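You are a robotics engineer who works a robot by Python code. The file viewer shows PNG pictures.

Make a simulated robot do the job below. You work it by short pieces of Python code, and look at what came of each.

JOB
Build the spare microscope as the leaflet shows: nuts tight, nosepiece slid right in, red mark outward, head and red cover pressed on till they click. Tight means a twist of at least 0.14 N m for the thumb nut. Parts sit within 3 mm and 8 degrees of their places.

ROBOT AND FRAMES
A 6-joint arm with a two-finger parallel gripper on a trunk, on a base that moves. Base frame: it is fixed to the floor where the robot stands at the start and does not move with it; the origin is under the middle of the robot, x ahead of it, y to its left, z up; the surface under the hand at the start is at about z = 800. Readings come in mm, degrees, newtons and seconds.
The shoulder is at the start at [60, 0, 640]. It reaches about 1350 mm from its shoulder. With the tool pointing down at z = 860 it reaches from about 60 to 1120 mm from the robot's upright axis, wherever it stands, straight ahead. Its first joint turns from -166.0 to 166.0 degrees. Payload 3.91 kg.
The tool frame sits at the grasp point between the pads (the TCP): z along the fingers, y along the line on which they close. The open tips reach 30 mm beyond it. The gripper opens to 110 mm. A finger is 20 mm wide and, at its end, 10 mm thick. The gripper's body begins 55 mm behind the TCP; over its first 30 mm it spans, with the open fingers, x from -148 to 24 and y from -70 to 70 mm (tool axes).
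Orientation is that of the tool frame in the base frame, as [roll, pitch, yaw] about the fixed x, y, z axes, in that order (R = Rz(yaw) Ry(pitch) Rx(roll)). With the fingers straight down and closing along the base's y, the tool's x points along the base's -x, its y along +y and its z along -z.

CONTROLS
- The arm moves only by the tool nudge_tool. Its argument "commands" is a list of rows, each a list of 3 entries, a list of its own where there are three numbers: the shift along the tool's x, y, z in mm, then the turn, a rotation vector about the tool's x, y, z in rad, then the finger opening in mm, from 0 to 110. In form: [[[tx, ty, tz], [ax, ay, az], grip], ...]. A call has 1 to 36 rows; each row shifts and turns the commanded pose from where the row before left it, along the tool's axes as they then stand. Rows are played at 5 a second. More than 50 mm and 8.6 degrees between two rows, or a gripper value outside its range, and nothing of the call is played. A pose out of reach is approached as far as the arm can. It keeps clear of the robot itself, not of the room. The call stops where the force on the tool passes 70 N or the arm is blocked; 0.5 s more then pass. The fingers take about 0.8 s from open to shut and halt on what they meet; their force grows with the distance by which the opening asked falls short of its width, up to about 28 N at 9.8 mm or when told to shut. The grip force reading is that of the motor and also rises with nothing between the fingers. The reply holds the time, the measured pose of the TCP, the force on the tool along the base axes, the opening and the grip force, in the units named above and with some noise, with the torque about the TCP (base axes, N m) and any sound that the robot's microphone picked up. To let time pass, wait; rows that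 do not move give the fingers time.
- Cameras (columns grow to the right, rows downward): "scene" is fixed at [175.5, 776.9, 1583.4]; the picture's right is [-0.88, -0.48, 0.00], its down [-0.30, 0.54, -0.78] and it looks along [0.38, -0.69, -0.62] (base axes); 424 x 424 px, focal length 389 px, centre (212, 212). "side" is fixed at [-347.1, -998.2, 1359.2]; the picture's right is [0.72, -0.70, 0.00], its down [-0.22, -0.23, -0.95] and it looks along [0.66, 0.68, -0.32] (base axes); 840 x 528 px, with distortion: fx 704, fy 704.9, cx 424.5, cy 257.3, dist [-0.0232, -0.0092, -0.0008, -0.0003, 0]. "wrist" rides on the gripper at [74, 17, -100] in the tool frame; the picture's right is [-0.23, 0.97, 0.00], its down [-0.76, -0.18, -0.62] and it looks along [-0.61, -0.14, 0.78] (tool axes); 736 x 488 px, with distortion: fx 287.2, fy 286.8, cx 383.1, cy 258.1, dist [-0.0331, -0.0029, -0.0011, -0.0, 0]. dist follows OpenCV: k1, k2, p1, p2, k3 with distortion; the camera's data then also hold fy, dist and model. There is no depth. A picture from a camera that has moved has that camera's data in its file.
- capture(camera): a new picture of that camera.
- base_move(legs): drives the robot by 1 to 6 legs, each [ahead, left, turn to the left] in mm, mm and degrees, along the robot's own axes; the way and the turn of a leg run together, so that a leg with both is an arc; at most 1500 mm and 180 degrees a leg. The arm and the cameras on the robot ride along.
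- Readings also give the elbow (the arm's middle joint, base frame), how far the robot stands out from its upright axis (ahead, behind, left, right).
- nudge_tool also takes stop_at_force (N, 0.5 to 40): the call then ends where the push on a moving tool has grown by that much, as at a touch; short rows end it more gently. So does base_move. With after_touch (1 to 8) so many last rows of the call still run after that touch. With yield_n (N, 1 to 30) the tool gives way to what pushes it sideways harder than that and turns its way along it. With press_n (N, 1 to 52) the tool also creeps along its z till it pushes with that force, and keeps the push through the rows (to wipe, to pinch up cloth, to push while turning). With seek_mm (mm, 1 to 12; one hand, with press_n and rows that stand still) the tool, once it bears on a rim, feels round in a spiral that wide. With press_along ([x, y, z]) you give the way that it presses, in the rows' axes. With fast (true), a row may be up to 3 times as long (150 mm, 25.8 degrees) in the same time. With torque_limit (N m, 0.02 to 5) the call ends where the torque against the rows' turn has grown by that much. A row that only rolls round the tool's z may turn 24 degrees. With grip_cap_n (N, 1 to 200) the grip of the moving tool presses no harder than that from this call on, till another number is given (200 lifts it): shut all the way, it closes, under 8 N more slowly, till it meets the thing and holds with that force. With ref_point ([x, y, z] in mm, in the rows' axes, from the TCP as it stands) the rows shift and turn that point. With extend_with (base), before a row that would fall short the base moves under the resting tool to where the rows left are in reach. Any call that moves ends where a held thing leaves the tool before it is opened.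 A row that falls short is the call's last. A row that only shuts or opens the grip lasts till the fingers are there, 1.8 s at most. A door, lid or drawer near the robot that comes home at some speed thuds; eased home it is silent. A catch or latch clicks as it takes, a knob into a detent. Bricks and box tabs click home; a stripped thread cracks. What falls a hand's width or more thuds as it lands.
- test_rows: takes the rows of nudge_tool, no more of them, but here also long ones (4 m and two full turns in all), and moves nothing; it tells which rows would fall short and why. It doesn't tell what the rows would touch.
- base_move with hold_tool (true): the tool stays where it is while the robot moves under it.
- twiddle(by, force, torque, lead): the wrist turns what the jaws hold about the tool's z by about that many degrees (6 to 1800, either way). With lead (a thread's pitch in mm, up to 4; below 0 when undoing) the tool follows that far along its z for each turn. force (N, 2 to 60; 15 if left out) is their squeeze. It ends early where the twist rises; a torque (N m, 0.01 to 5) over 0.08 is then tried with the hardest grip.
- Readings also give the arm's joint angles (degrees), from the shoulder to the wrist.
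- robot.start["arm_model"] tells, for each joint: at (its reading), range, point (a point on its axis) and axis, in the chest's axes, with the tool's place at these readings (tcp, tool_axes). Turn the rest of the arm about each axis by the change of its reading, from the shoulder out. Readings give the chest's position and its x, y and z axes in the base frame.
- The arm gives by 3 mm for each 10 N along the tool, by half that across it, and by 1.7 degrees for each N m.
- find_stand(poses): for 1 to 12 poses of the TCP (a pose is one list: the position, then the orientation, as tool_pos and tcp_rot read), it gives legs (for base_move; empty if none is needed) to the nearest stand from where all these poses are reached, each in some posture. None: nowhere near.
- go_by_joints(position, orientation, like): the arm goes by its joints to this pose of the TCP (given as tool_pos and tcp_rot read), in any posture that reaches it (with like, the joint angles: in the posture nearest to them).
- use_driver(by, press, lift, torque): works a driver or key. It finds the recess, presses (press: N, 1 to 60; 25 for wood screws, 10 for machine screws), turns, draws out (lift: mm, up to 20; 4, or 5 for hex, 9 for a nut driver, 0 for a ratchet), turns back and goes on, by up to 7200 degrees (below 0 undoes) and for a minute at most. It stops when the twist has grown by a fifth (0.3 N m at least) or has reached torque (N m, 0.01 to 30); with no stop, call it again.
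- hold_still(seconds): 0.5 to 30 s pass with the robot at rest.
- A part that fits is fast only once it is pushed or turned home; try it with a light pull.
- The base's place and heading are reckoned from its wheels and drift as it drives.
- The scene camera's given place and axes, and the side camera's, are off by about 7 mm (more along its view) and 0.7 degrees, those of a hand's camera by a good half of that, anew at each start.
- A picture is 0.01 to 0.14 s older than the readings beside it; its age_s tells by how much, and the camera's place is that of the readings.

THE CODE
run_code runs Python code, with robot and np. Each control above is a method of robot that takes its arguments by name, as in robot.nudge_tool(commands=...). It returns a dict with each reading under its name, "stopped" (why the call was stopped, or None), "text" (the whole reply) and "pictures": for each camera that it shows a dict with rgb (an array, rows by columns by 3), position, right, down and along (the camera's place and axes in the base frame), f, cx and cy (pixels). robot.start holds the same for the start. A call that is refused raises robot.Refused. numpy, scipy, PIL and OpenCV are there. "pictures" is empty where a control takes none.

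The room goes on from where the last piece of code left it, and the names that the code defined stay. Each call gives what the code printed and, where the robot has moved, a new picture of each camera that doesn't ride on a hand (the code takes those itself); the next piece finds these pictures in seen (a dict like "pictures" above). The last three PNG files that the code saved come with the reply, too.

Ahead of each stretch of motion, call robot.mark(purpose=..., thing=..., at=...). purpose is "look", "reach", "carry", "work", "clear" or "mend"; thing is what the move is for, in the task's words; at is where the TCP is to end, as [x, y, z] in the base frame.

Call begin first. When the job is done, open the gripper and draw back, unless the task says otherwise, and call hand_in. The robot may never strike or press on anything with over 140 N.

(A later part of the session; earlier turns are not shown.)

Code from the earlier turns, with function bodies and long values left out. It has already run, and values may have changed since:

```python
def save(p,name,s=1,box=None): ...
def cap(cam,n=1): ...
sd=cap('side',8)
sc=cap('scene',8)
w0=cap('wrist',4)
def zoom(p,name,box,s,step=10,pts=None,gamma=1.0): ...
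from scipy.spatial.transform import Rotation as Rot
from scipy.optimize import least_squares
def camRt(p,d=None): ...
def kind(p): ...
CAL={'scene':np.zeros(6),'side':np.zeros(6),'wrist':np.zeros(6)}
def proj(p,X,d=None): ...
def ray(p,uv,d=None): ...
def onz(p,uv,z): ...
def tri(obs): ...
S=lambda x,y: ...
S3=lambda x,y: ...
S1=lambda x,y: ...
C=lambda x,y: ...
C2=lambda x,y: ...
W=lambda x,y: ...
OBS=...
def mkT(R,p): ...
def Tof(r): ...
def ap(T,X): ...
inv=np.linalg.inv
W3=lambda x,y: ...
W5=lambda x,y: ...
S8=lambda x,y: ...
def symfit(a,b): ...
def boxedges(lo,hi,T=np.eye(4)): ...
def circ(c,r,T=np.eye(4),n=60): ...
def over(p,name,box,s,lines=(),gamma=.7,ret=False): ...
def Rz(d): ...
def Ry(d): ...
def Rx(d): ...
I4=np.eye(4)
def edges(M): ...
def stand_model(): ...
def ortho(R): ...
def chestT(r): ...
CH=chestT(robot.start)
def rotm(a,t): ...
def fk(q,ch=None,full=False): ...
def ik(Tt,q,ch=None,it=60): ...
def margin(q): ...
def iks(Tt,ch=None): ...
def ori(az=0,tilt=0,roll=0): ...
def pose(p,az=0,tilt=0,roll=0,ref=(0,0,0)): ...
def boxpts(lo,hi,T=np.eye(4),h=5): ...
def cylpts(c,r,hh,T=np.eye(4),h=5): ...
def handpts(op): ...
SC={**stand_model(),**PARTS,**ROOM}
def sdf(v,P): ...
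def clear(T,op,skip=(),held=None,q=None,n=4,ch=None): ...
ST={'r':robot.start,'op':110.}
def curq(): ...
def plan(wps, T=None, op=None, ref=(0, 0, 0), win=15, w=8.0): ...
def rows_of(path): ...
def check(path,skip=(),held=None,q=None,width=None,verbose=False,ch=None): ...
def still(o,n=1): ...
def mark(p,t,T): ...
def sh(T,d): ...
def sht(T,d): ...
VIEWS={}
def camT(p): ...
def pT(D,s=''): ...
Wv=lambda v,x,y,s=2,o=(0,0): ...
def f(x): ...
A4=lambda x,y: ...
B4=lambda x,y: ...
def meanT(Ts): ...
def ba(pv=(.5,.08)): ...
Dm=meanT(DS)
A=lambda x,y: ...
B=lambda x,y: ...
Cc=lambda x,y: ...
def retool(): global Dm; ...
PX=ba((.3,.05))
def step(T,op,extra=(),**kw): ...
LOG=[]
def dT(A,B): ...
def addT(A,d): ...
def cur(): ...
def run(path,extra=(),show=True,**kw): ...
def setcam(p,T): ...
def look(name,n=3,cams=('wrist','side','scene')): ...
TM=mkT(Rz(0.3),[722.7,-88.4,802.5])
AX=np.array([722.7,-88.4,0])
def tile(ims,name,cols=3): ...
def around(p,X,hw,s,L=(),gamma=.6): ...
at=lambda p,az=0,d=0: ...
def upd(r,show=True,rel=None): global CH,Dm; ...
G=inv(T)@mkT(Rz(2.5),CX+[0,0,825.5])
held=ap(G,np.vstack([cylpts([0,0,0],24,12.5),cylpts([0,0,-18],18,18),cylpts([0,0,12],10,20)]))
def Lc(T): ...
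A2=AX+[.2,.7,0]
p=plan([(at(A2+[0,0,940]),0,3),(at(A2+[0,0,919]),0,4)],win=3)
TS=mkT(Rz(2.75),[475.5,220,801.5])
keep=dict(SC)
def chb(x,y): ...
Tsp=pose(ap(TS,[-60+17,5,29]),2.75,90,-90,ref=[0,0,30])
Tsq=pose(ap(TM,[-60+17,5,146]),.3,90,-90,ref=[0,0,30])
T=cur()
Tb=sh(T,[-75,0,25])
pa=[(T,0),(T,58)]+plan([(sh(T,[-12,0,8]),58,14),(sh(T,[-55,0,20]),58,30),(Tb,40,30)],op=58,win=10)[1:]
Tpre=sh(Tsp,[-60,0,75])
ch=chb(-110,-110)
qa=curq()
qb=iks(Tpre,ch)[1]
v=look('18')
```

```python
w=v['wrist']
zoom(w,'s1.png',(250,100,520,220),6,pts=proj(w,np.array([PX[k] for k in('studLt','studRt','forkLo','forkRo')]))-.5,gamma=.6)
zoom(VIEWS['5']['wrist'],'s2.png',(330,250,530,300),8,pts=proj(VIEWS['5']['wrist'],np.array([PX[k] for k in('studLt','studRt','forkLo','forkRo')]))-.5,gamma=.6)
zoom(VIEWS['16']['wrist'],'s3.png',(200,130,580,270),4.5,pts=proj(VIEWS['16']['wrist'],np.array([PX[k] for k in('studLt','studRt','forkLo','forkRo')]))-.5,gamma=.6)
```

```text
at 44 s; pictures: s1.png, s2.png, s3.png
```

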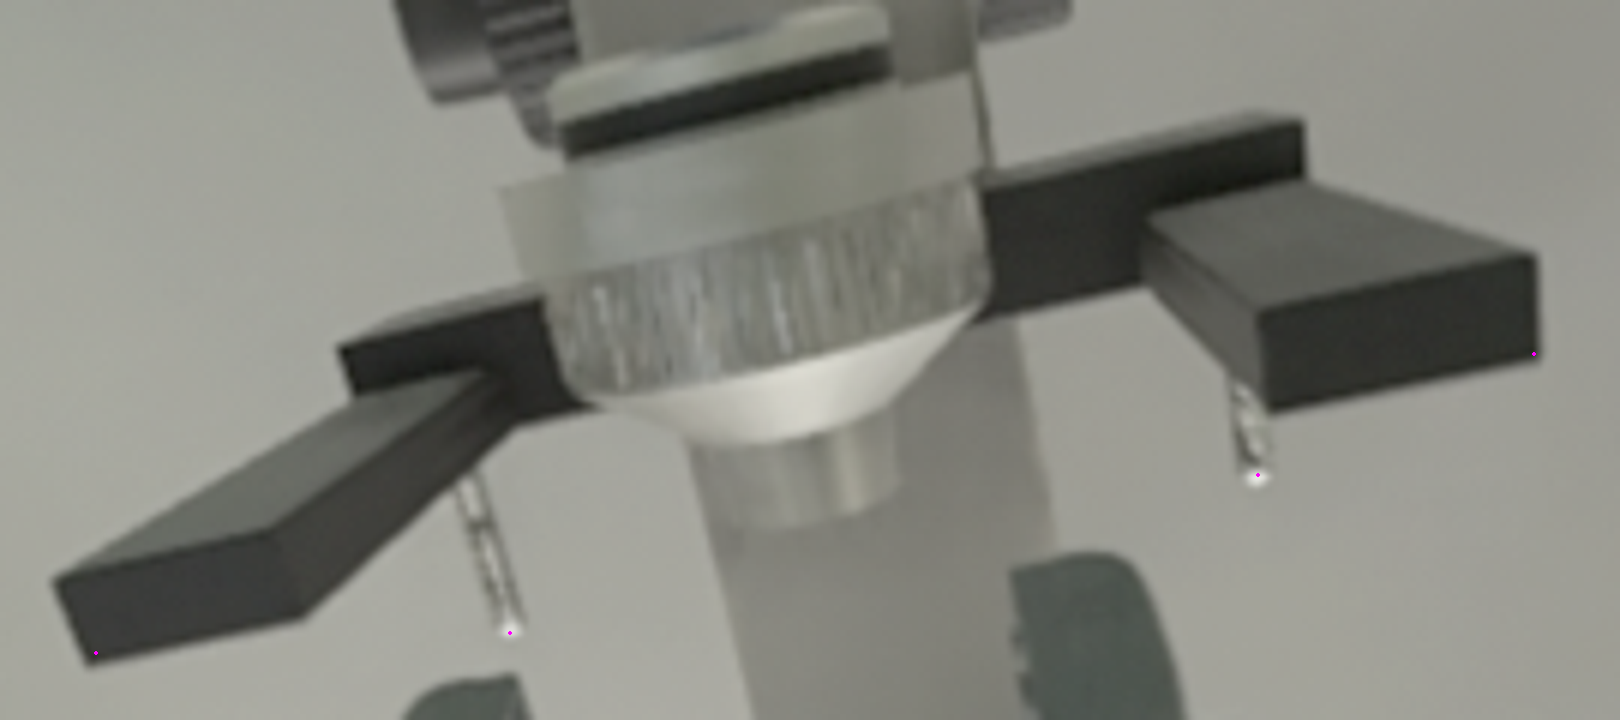

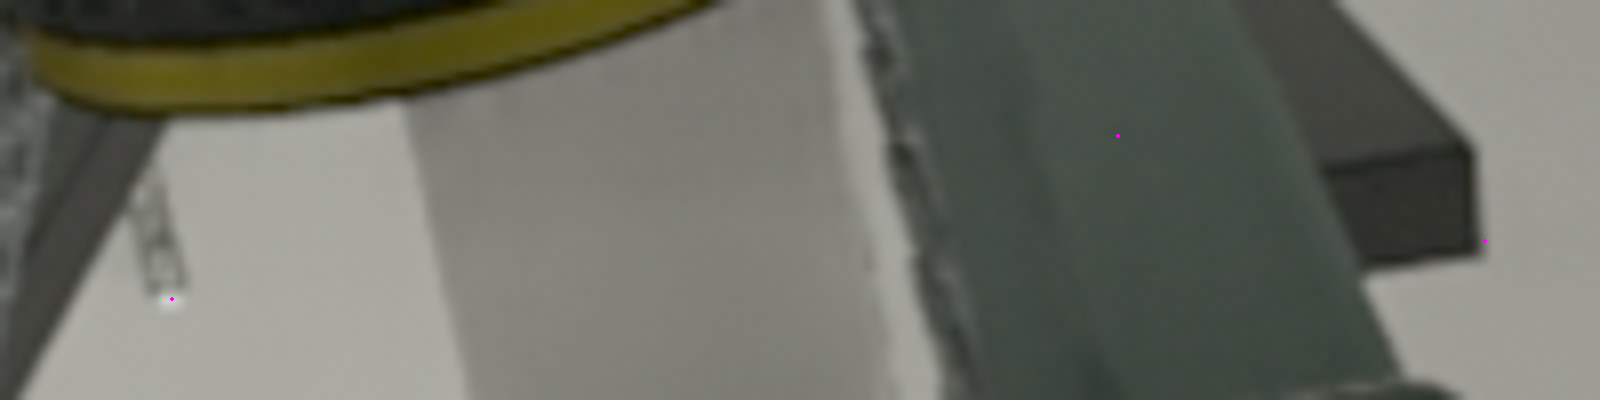

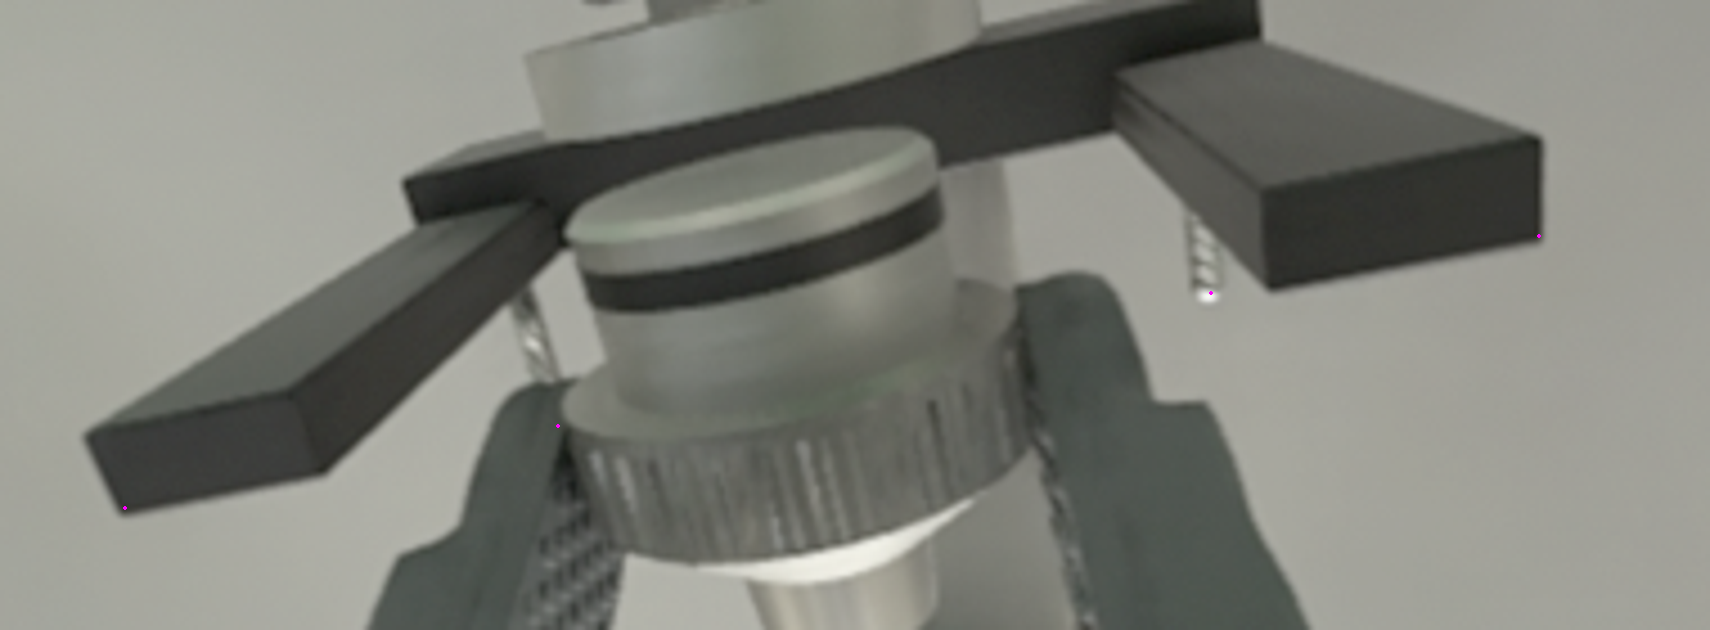

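```python
A=lambda x,y:Wv('18',x,y,6,(250,100)); B=lambda x,y:Wv('5',x,y,8,(330,250)); Cc=lambda x,y:Wv('16',x,y,4.5,(200,130))
OBS['studRt']+=[A(511,638),B(171,307)]; OBS['studLt']+=[A(1258,485),Cc(1209,302)]
OBS['forkRo']+=[A(90,667),Cc(123,517)]; OBS['forkLo']+=[A(1540,358),B(1484,256),Cc(1543,240)]
D2=lambda x,y:Wv('2',x,y,4.5,(200,0))
OBS['forkRi']=[A(303,619),Cc(325,474),D2(1098,992),S8(518,846)]; OBS['forkLi']=[A(1271,415),Cc(1271,293),D2(1384,919)]
OBS['forkRob']=[A(51,581),Cc(84,434)]; OBS['forkLob']=[A(1537,253),Cc(1542,137),B(1473,146)]
OBS['crossR']=[A(336,348),Cc(402,181),Wv('17',133,711,5,(260,70))]; OBS['crossL']=[A(1304,120),Wv('16',1099,286,5,(260,70)),Wv('17',1177,493,5,(260,70)),D2(1286,839)]
OBS['leafTR']+=[Wv('18',1285,425),Wv('5',1288,586)]; OBS['scr3']+=[Wv('5',164,192)]
CAL0={k:v.copy() for k,v in CAL.items()}
PX=ba((.6,.1))
for k in PX: print(k,PX[k],np.abs(tri(OBS[k])[1]).max().round(2))
```

```text
scene [-0.22 -0.67  7.25] [ 0.28 -0.13 -0.51]
side [1.14 2.11 9.21] [0.31 0.07 0.12]
wrist [-0.15 -4.18  1.94] [-0.13 -0.01 -0.18]
[-0.62  0.07]
[[-0.13  0.11 -0.22 -0.07 -0.02 -0.05]
 [ 0.02  0.26 -0.18  0.03  0.01 -0.09]
 [ 0.    0.07 -0.39  0.03 -0.01 -0.04]
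 [-0.03  0.27  0.06 -0.02 -0.01  0.03]
 [-0.16 -0.53  0.68  0.03 -0.02  0.1 ]
 [ 0.54  0.12  0.01 -0.   -0.04  0.02]
 [-0.13 -0.72  0.26 -0.03  0.2   0.01]]
scr1 [ 451.99 -209.16  807.53] 0.6
scr2 [ 466.71 -536.47  807.48] 0.48
scr3 [ 645.62 -199.94  807.45] 0.81
coll [ 487.05 -240.95  836.98] 1.17
blue [ 517.51 -303.61  820.64] 0.58
cond [ 494.16 -380.92  857.55] 0.48
eye1 [ 496.74 -446.15  859.7 ] 0.29
eye2 [ 500.12 -505.81  859.7 ] 0.3
port [ 643.66 -453.55  892.12] 0.56
red [ 717.25 -482.22  814.46] 0.7
tube1 [ 573.66 -424.88  889.03] 0.94
tube2 [ 577.05 -489.69  889.  ] 1.12
studLt [787.5  -27.39 977.02] 0.29
studLb [788.28 -27.19 943.85] 0.04
studRt [ 788.7  -147.26  976.92] 0.65
studRb [ 790.45 -147.09  943.9 ] 0.34
bring [721.94 -87.97 848.89] 0.89
nut1 [465.1  -74.46 815.37] 0.44
nut2 [416.84  96.8  815.41] 0.19
sthR [544.41 162.33 835.72] 0.23
sthL [538.54 282.19 835.82] 0.07
stc [475.74 219.36 835.8 ] 0.08
barR [588.95 164.2  832.5 ] 0.54
barL [583.17 283.75 832.96] 0.18
scr5 [402.85 299.21 804.09] 0.07
scr6 [410.5  132.68 804.34] 0.03
scr7 [619.51 141.58 804.14] 0.48
stFL [412.42 289.04 835.74] 0.2
stFR [419.36 141.94 835.68] 0.07
hring [ 722.31  -88.41 1110.45] 0.15
cring [722.06 -88.68 922.9 ] 0.19
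baseFL [654.    -6.13 816.57] 0.39
armTL [ 690.84  -60.29 1099.47] 0.49
armTR [ 690.99 -118.04 1097.96] 0.26
forkRo [ 679.29 -157.6   943.4 ] 1.94
forkLo [677.88 -19.16 943.41] 0.71
npFL [ 582.77 -258.76  883.19] 0.81
npFR [ 584.7  -294.34  883.24] 1.0
npBR [ 632.35 -291.58  883.23] 0.74
npBL [ 630.37 -257.04  883.13] 0.63
leafBR [685.23 168.81 803.17] 0.23
leafTR [ 834.77  176.21 1064.9 ] 1.43
leafB [879.28 180.28 802.52] 0.64
forkRi [ 679.74 -134.87  943.36] 0.71
forkLi [677.34 -42.63 943.24] 0.83
forkRob [ 682.05 -159.47  934.84] 0.28
forkLob [677.4  -19.47 934.47] 1.28
crossR [ 777.9  -156.37  926.84] 0.28
crossL [778.97 -17.19 927.23] 0.35
at 44 s; pictures: none, as the robot has not moved
```

```python
ch=chb(-110,-110); qa=curq()
for Tm in (pose([500,20,1040],0,70,-30),pose([500,0,1060],0,75,-30),pose([490,60,1050],0,70,-45),pose([520,-100,1040],0,80,-30)):
    qb=iks(Tm,ch)[1]; print(qb.round(0))
    print([fk(qa+(qb-qa)*s,ch)[:3,3].round(0).tolist() for s in np.linspace(0,1,7)])
    check(plan([(Tpre,22,40)],T=Tm),q=qb,ch=ch)
```

```text
[ -20.  -20.    0.  126.  107.  -20. -131.]
[[518.0, -197.0, 963.0], [523.0, -153.0, 966.0], [524.0, -113.0, 972.0], [522.0, -76.0, 982.0], [517.0, -41.0, 996.0], [510.0, -10.0, 1016.0], [500.0, 20.0, 1040.0]]
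rows 10 ikerr 0.0000 jointmargin 5 maxdq 10 qend [ -60.  -12.    0.  142.   67.  -66. -134.] [(65.1, 9, 'fL', 'stage'), (79.8, 10, 'fL', 'table')]
[ -17.  -21.    0.  126.   94.  -17. -119.]
[[518.0, -197.0, 963.0], [521.0, -155.0, 967.0], [521.0, -117.0, 974.0], [518.0, -84.0, 987.0], [514.0, -54.0, 1005.0], [508.0, -27.0, 1029.0], [500.0, -0.0, 1060.0]]
rows 10 ikerr 0.0001 jointmargin 5 maxdq 8 qend [ -60.  -12.    0.  142.   67.  -66. -134.] [(71.7, 8, 'fL', 'stage'), (79.8, 10, 'fL', 'table')]
[ -26.  -20.    0.  124.  107.  -26. -144.]
[[518.0, -197.0, 963.0], [525.0, -146.0, 965.0], [525.0, -98.0, 972.0], [522.0, -54.0, 983.0], [515.0, -13.0, 1000.0], [504.0, 25.0, 1022.0], [490.0, 60.0, 1050.0]]
rows 8 ikerr 0.0001 jointmargin 5 maxdq 11 qend [ -60.  -12.    0.  142.   67.  -66. -134.] [(66.0, 7, 'fL', 'stage'), (79.8, 8, 'fL', 'table')]
[ -1. -21.   0. 130.   9.  -9. -39.]
[[518.0, -197.0, 963.0], [514.0, -169.0, 952.0], [510.0, -154.0, 947.0], [509.0, -148.0, 954.0], [511.0, -141.0, 974.0], [516.0, -127.0, 1004.0], [520.0, -100.0, 1040.0]]
rows 12 ikerr 0.0001 jointmargin 4 maxdq 20 qend [ -60.  -12.    0.  142.   67.  -66. -134.] [(64.8, 11, 'fL', 'stage'), (79.8, 12, 'fL', 'table')]
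at 44 s; pictures: none, as the robot has not moved
```

```python
TM=mkT(Rz(0.6),[722.2,-88.0,802.5])
for k in ['base','base2','col','arm','railL','railR','forkL','forkR','forkB','cring','carm','bring','hring','coll','blue','cond','cond2','cond3']: SC[k]=SC[k][:-1]+(TM,)
SC['studL']=('c',[66,60,141],3,33.5,TM);SC['studR']=('c',[66,-60,141],3,33.5,TM)
mark('reach','stage',Tsp)
r=robot.base_move(legs=[[-110,-110,0]]); upd(r); print(r['text'])
v=look('19'); w=v['wrist']
zoom(w,'s1.png',(0,0,736,330),2.2,pts=proj(w,np.array([x for x in PX.values() if x[0]>500]))-.5,gamma=.6)
zoom(w,'s2.png',(380,60,700,260),5,pts=proj(w,np.array([x for x in PX.values() if x[0]>500]))-.5,gamma=.6)
```

```text
t 45.3 pos [ 518.3 -198.2  961.7] inn None F [0.0, -0.2, 0.1] M [0.0, 0.02, -0.02] op 40.1 0.0 stop: None {}
t: 45.3
tool_pos: [518.3, -198.1, 961.9]
tcp_rot: [180.0, 78.2, 179.8]
ft_force: [0.0, -0.2, 0.1]
moment: [0.0, 0.02, -0.02]
opening: 40.1
gripper_force: 0.0
joint angles: [13.2, -17.0, 0.0, 134.8, 140.6, 20.1, -145.1]
elbow: [-174.4, -82.3, 1222.3]
robot x, y, heading: [-107.5, -110.5, 0.2]
stands out: [661.0, 305.0, 305.0, 305.0]
chest position: [-49.4, -111.2, 638.7]
chest axes: [[1.0, 0.0011, -0.0018], [-0.0011, 1.0, -0.0001], [0.0018, 0.0001, 1.0]]
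at 45 s; pictures: scene, side, s1.png, s2.png
```

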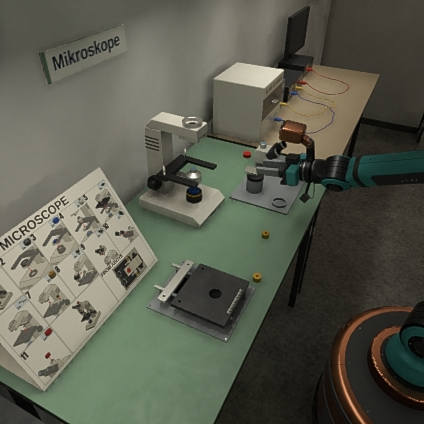

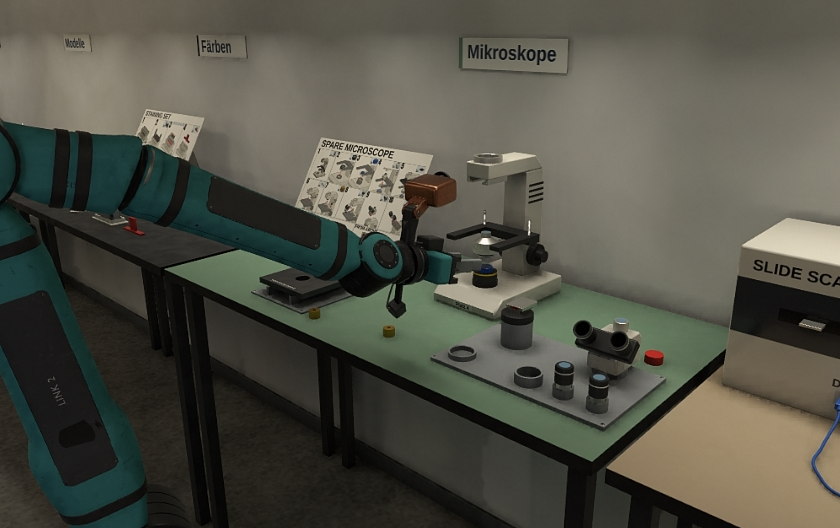

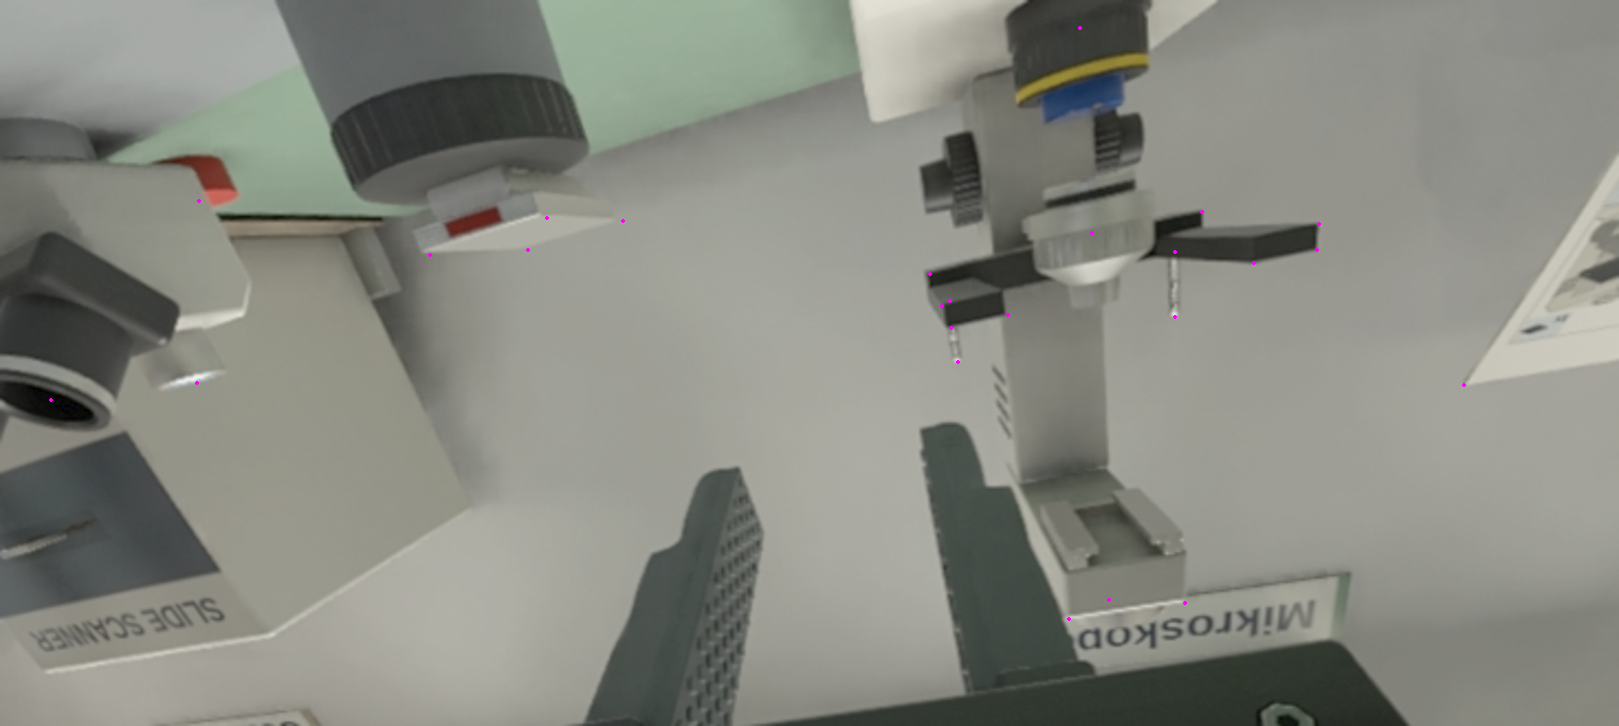

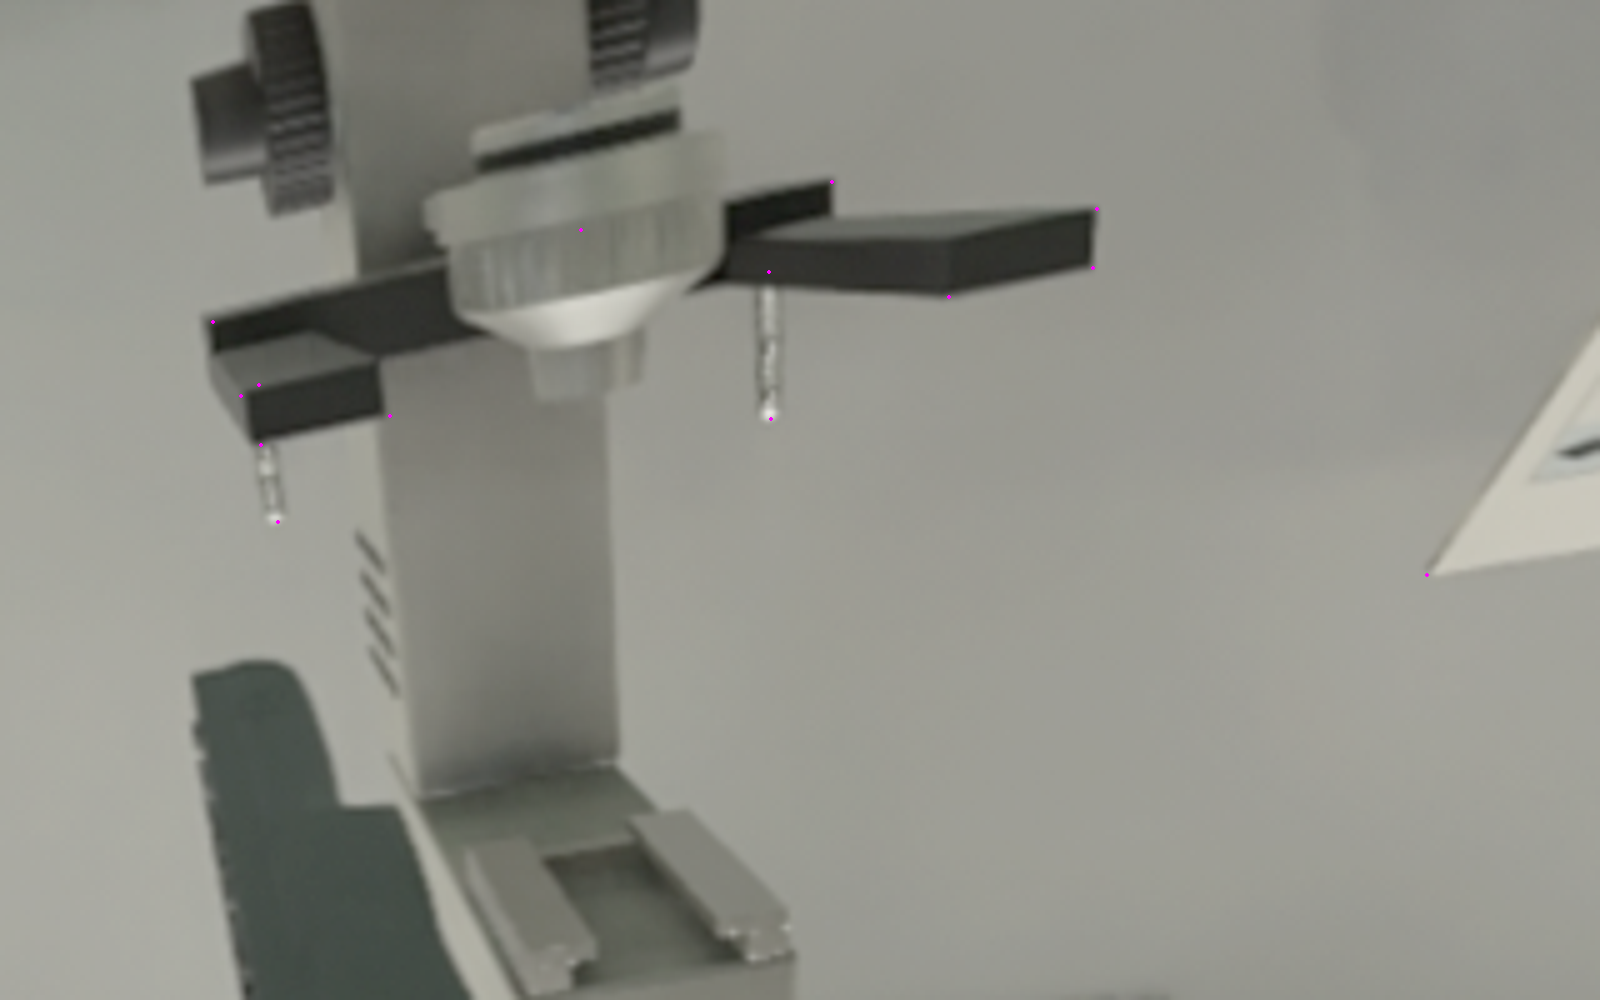

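```python
def pnp(name,obs,pts=None,prior=(3,.5),sig=.4):
    v=VIEWS[name]; p=dict(v['wrist']); pts=PX if pts is None else pts
    def f(d):
        setcam(p,addT(v['T'],d))
        return np.r_[np.concatenate([(proj(p,pts[k])-uv[1])/sig for k,uv in obs.items()]),d[:3]/prior[0],d[3:]/prior[1]]
    r=least_squares(f,np.zeros(6),loss='soft_l1')
    print('pnp',r.x,'sd',np.sqrt(np.diag(inv(r.jac.T@r.jac))),{k:(r.fun[2*i:2*i+2]*sig).round(1).tolist() for i,k in enumerate(obs)}); return r.x
A=lambda x,y:Wv('19',x,y,2.2); B=lambda x,y:Wv('19',x,y,5,(380,60))
o19={'npFL':A(538,214),'npFR':A(423,253),'npBL':A(617,219),'tube1':A(43,398),'port':A(193,381),'studRt':B(276,524),'studLt':B(769,421),'forkRo':B(256,445),'forkRi':B(386,413),'forkLo':B(1092,264),'forkLi':B(949,296),'crossL':B(831,181),'crossR':B(205,320),'leafTR':B(1428,576),'armTL':A(1187,601),'armTR':A(1069,619)}
d=pnp('19',o19)
```

```text
pnp [ 1.25  1.01  1.16  0.    0.17 -0.04] sd [0.19 0.29 0.28 0.05 0.11 0.06] {'npFL': [0.9, 0.1], 'npFR': [-0.3, -0.5], 'npBL': [0.3, 0.1], 'tube1': [0.2, 0.1], 'port': [-0.5, 0.4], 'studRt': [-0.1, -0.3], 'studLt': [0.1, -0.4], 'forkRo': [-0.1, -0.4], 'forkRi': [-0.0, 0.1], 'forkLo': [0.1, 0.0], 'forkLi': [-0.3, -0.5], 'crossL': [-0.1, -0.0], 'crossR': [0.9, 0.2], 'leafTR': [0.3, -0.1], 'armTL': [-0.9, 1.5], 'armTR': [-0.5, 0.6]}
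at 45 s; pictures: none, as the robot has not moved
```

```python
OFF=mkT(np.eye(3),[1.0,.9,0])
def upd(r,show=True,rel=None):
    global CH,Dm
    ST['r']=r
    if 'chest axes' in r: CH=chestT(r)
    p=robot.capture(camera='wrist')['pictures']['wrist']; ST['w']=p
    Z=OFF@meanT([Tof(r),camT(p)@inv(Dm)]); LOG.append((rel,Tof(r),camT(p),curq(),r['stopped']))
    inn=None
    if rel is None or r['stopped']: ST['T']=Z; ST['P']=.35
    else:
        Tp_=ST['T']@rel; inn=dT(Tp_,Z); P=ST['P']+.02+min(.5,np.linalg.norm(rel[:3,3])/200)
        if np.linalg.norm(inn[:3])>4: P+=4
        K=P/(P+.35); ST['T']=addT(Tp_,K*inn); ST['P']=(1-K)*P
    if show: print('t',r['t'],'pos',cur()[:3,3].round(1),'inn',inn,'F',r['ft_force'],'M',r['moment'],'op',r['opening'],r['gripper_force'],'stop:',r['stopped'],{k:v for k,v in r.items() if k not in robot.start and not k.startswith('joints allow') and not k.startswith('stopped')})
    return r
def gbj(T,q):
    T=inv(OFF)@T
    r=robot.go_by_joints(position=[float(x) for x in T[:3,3]],orientation=[float(x) for x in Rot.from_matrix(T[:3,:3]).as_euler('xyz',degrees=True)],like=[float(x) for x in q]); upd(r); print(curq()); return r
Tm=pose([495,20,1030],0,70,-30); qb=iks(Tm)[1]; print(qb)
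qa=curq(); print([fk(qa+(qb-qa)*s)[:3,3].round(0).tolist() for s in np.linspace(0,1,7)])
r=gbj(Tm,qb)
Tpre=sh(Tsp,[-70,-3,45])
p=plan([(sh(Tpre,[10,-20,45]),22,42),(Tpre,20,25)]); q=check(p)
print(robot.test_rows(commands=rows_of(p))['text'])
```

```text
[ -20.21  -20.14    0.    126.72  103.35  -19.53 -126.88]
[[516.0, -197.0, 964.0], [520.0, -152.0, 964.0], [520.0, -111.0, 968.0], [517.0, -74.0, 976.0], [512.0, -41.0, 988.0], [504.0, -10.0, 1006.0], [495.0, 20.0, 1030.0]]
t 48.9 pos [ 494.7   20.2 1030.4] inn None F [-0.3, 0.5, 0.1] M [-0.01, -0.01, 0.0] op 40.1 0.1 stop: None {}
[ -20.4  -20.5    0.   126.8  104.   -19.9 -127.6]
rows 12 ikerr 0.0001 jointmargin 2 maxdq 9 qend [ -61.   -9.    0.  145.   66.  -68. -130.] [(53.4, 12, 'fL', 'table'), (83.5, 12, 'fR', 'table')]
every row is in reach
at 49 s; pictures: scene, side
```

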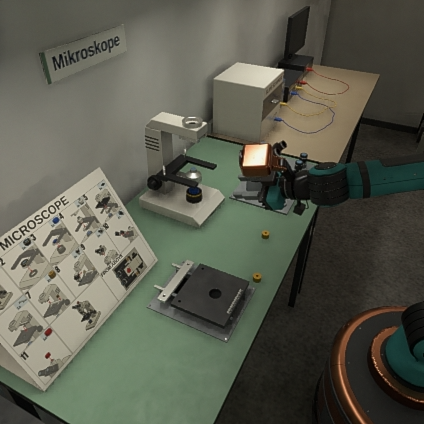

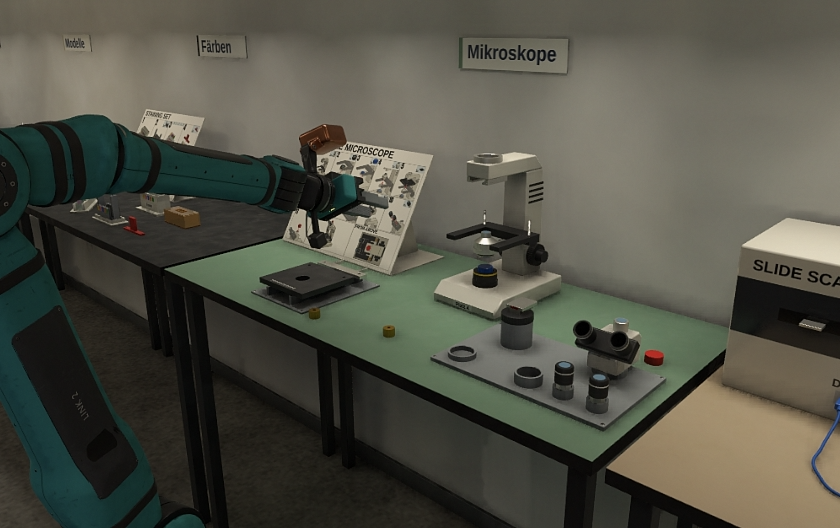

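```python
v=look('20'); a=np.ascontiguousarray(v['wrist']['rgb'][::-1,::-1]); save(a,'s1.png',2.2)
Tpre=sh(Tsp,[-55,-3,70])
p=plan([(sh(Tpre,[12,-25,30]),22,42),(Tpre,20,20)]); q=check(p)
r=run(p)
v=look('21'); w=v['wrist']
E=[ap(SC['table'][-1],np.c_[np.zeros(50),np.linspace(100,540,50),np.zeros(50)])]
over(w,'s2.png',(0,0,736,488),2.2,edges({k:SC[k] for k in('stage','rack','rail1','rail2','bar')})+E)
```

```text
rows 12 ikerr 0.0001 jointmargin 4 maxdq 9 qend [ -59.  -11.    0.  143.   66.  -65. -133.] [(59.0, 12, 'fL', 'stage'), (75.5, 12, 'fL', 'table')]
t 51.8 pos [348.  218.2 901.5] inn [ 0.93 -0.36  1.43  0.04 -0.24 -0.12] F [0.8, -0.5, 0.2] M [-0.03, 0.0, 0.0] op 21.9 0.1 stop: None {}
at 52 s; pictures: scene, side, s1.png, s2.png
```

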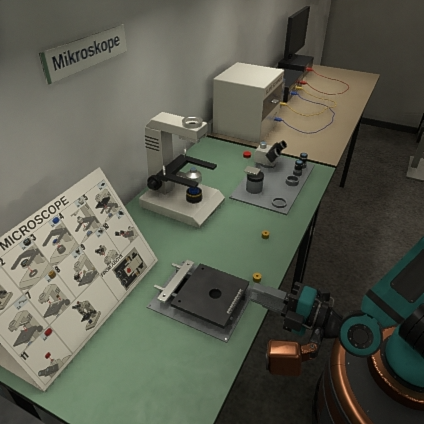

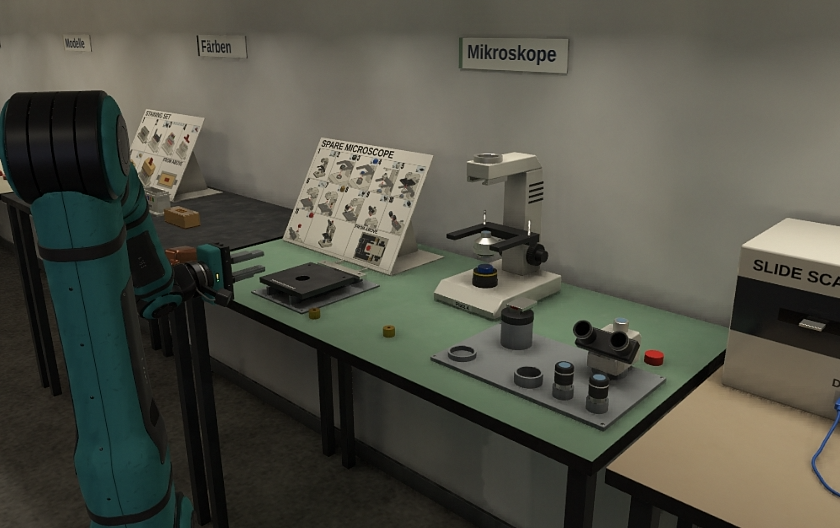

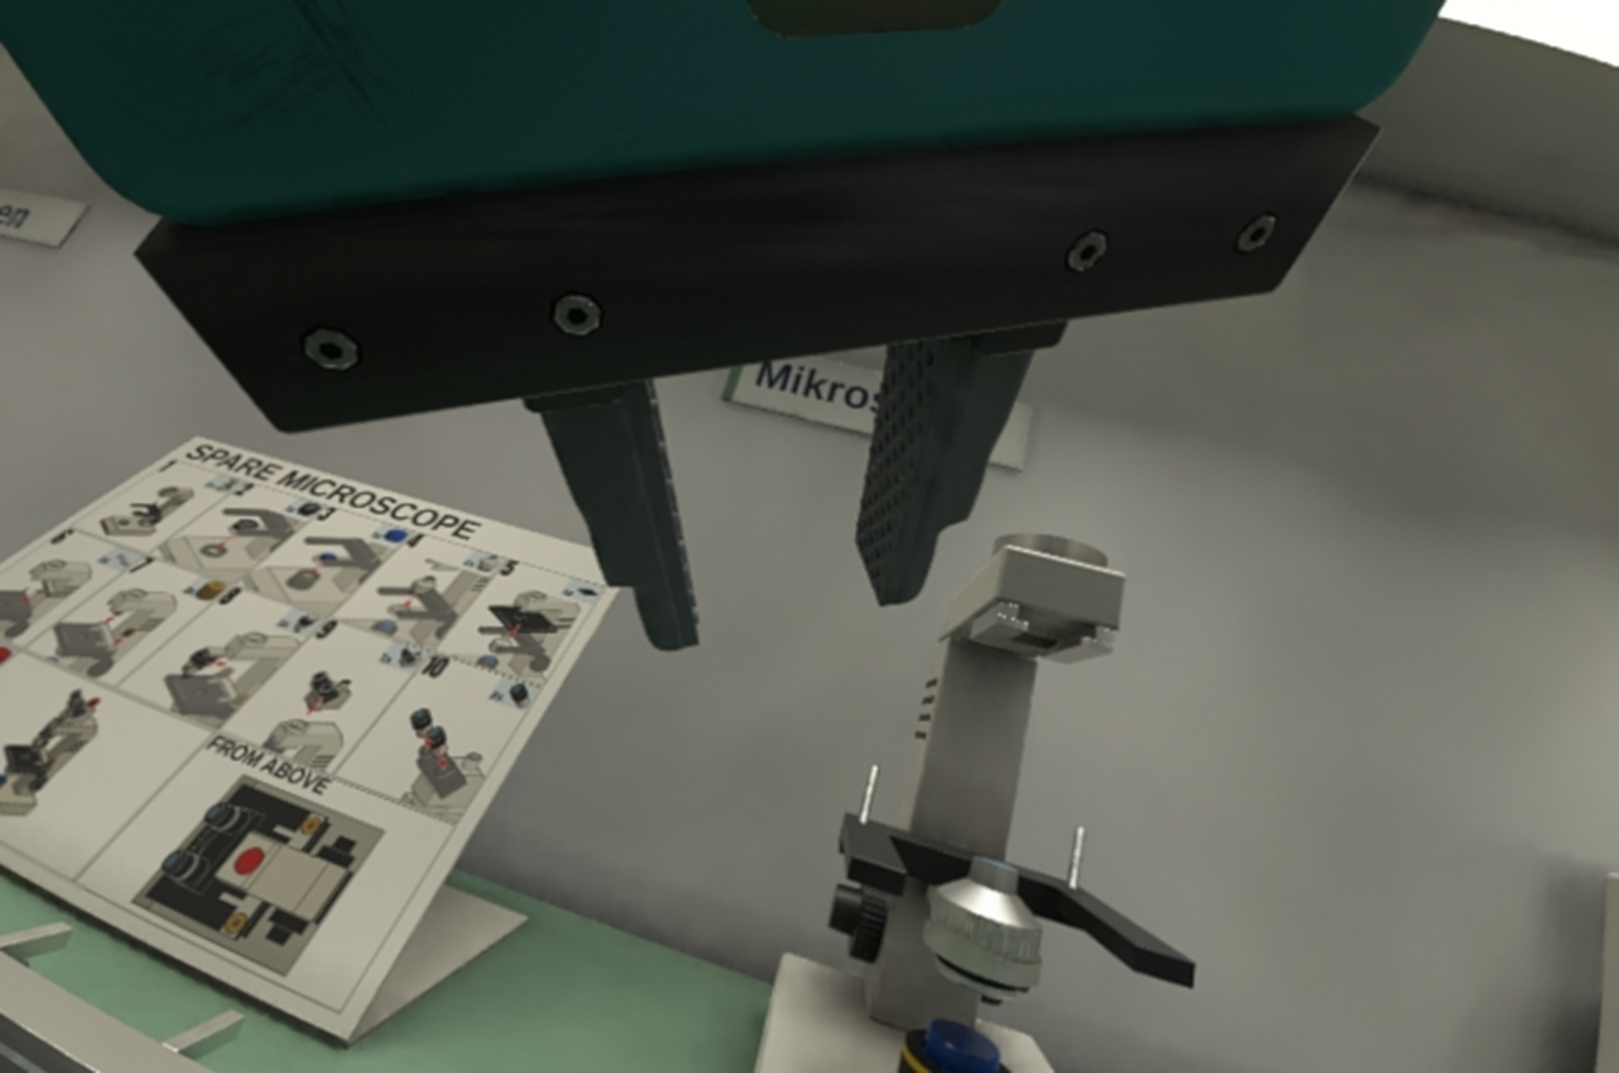

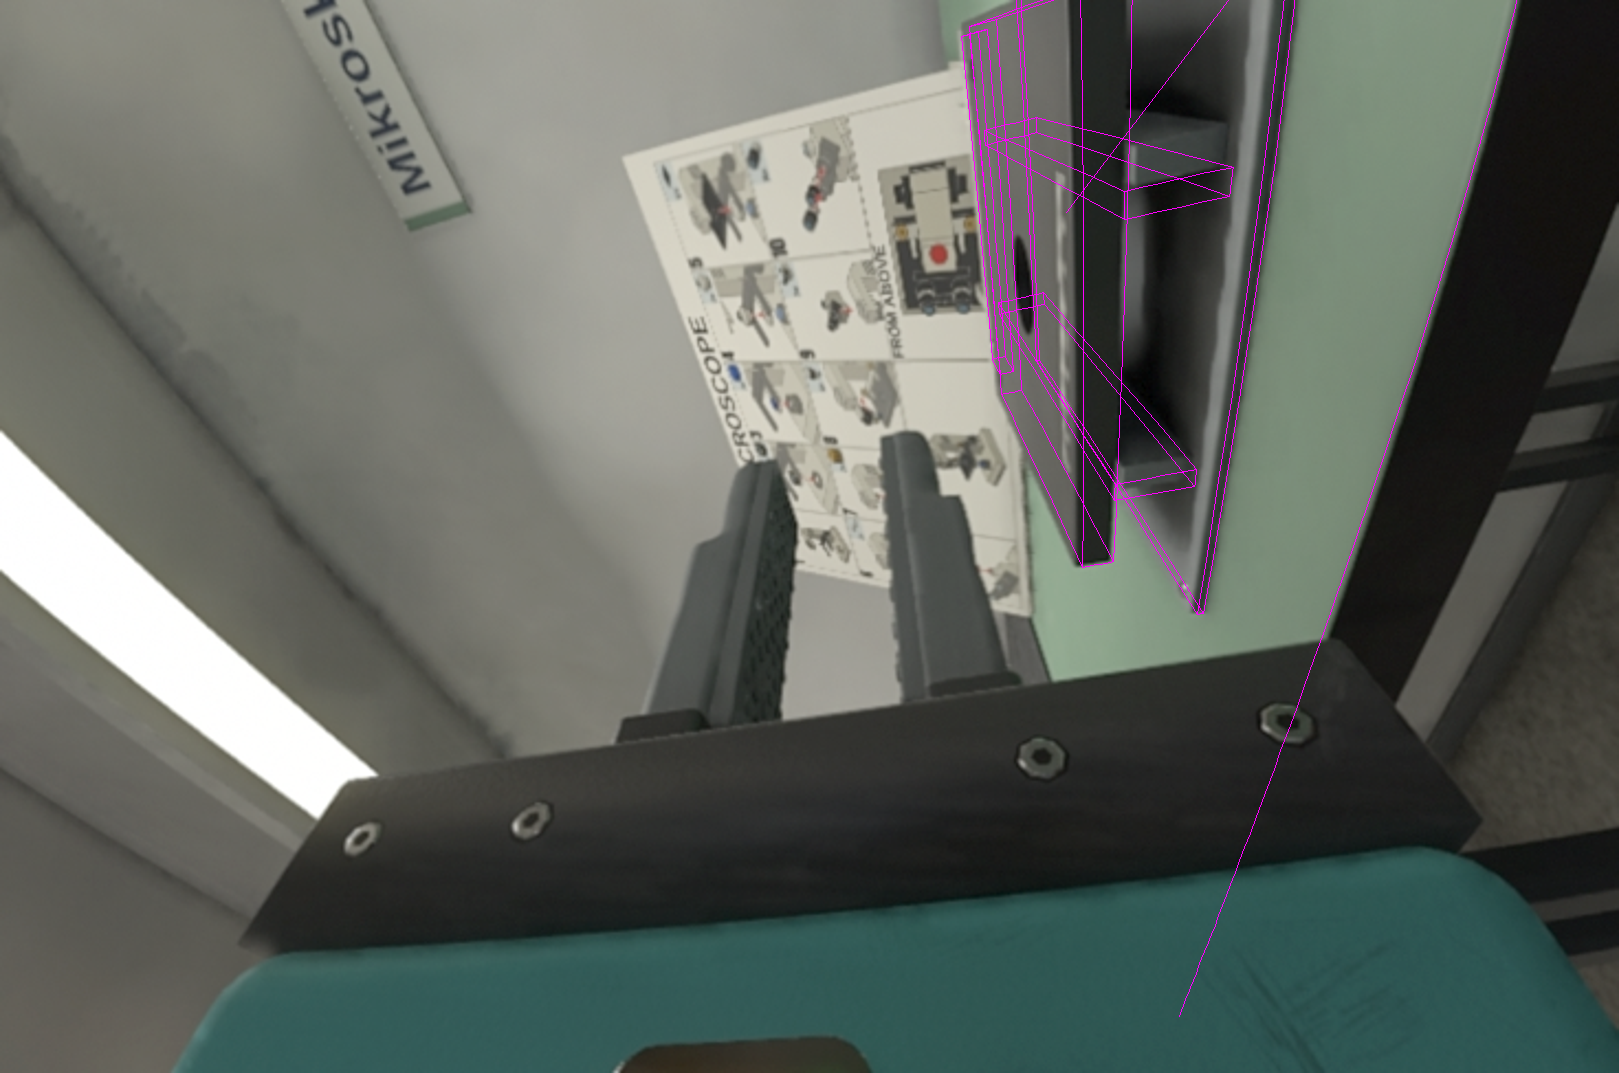

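```python
def stageL(T,x0=-60,x1=80,hw=74,th=12,xh=66): # frame: centre hole at underside
    return boxedges([x0,-hw,0],[x1,hw,th],T)+[circ([0,0,th],16,T),circ([xh,60,th],3.5,T),circ([xh,-60,th],3.5,T)]
TSt=mkT(Rz(2.75),[475.5,220,825.3])
zoom(w,'s1.png',(420,0,560,290),5,gamma=.6)
over(w,'s2.png',(420,0,560,290),5,stageL(TSt),gamma=.6)
tile([around(sd,[480,220,830],55,6,stageL(TSt)),around(sc,[480,220,830],45,7.3,stageL(TSt)),over(w0,None,(636,0,736,100),6.6,stageL(TSt),ret=True)],'s3.png',2)
```

```text
at 52 s; pictures: s1.png, s2.png, s3.png
```

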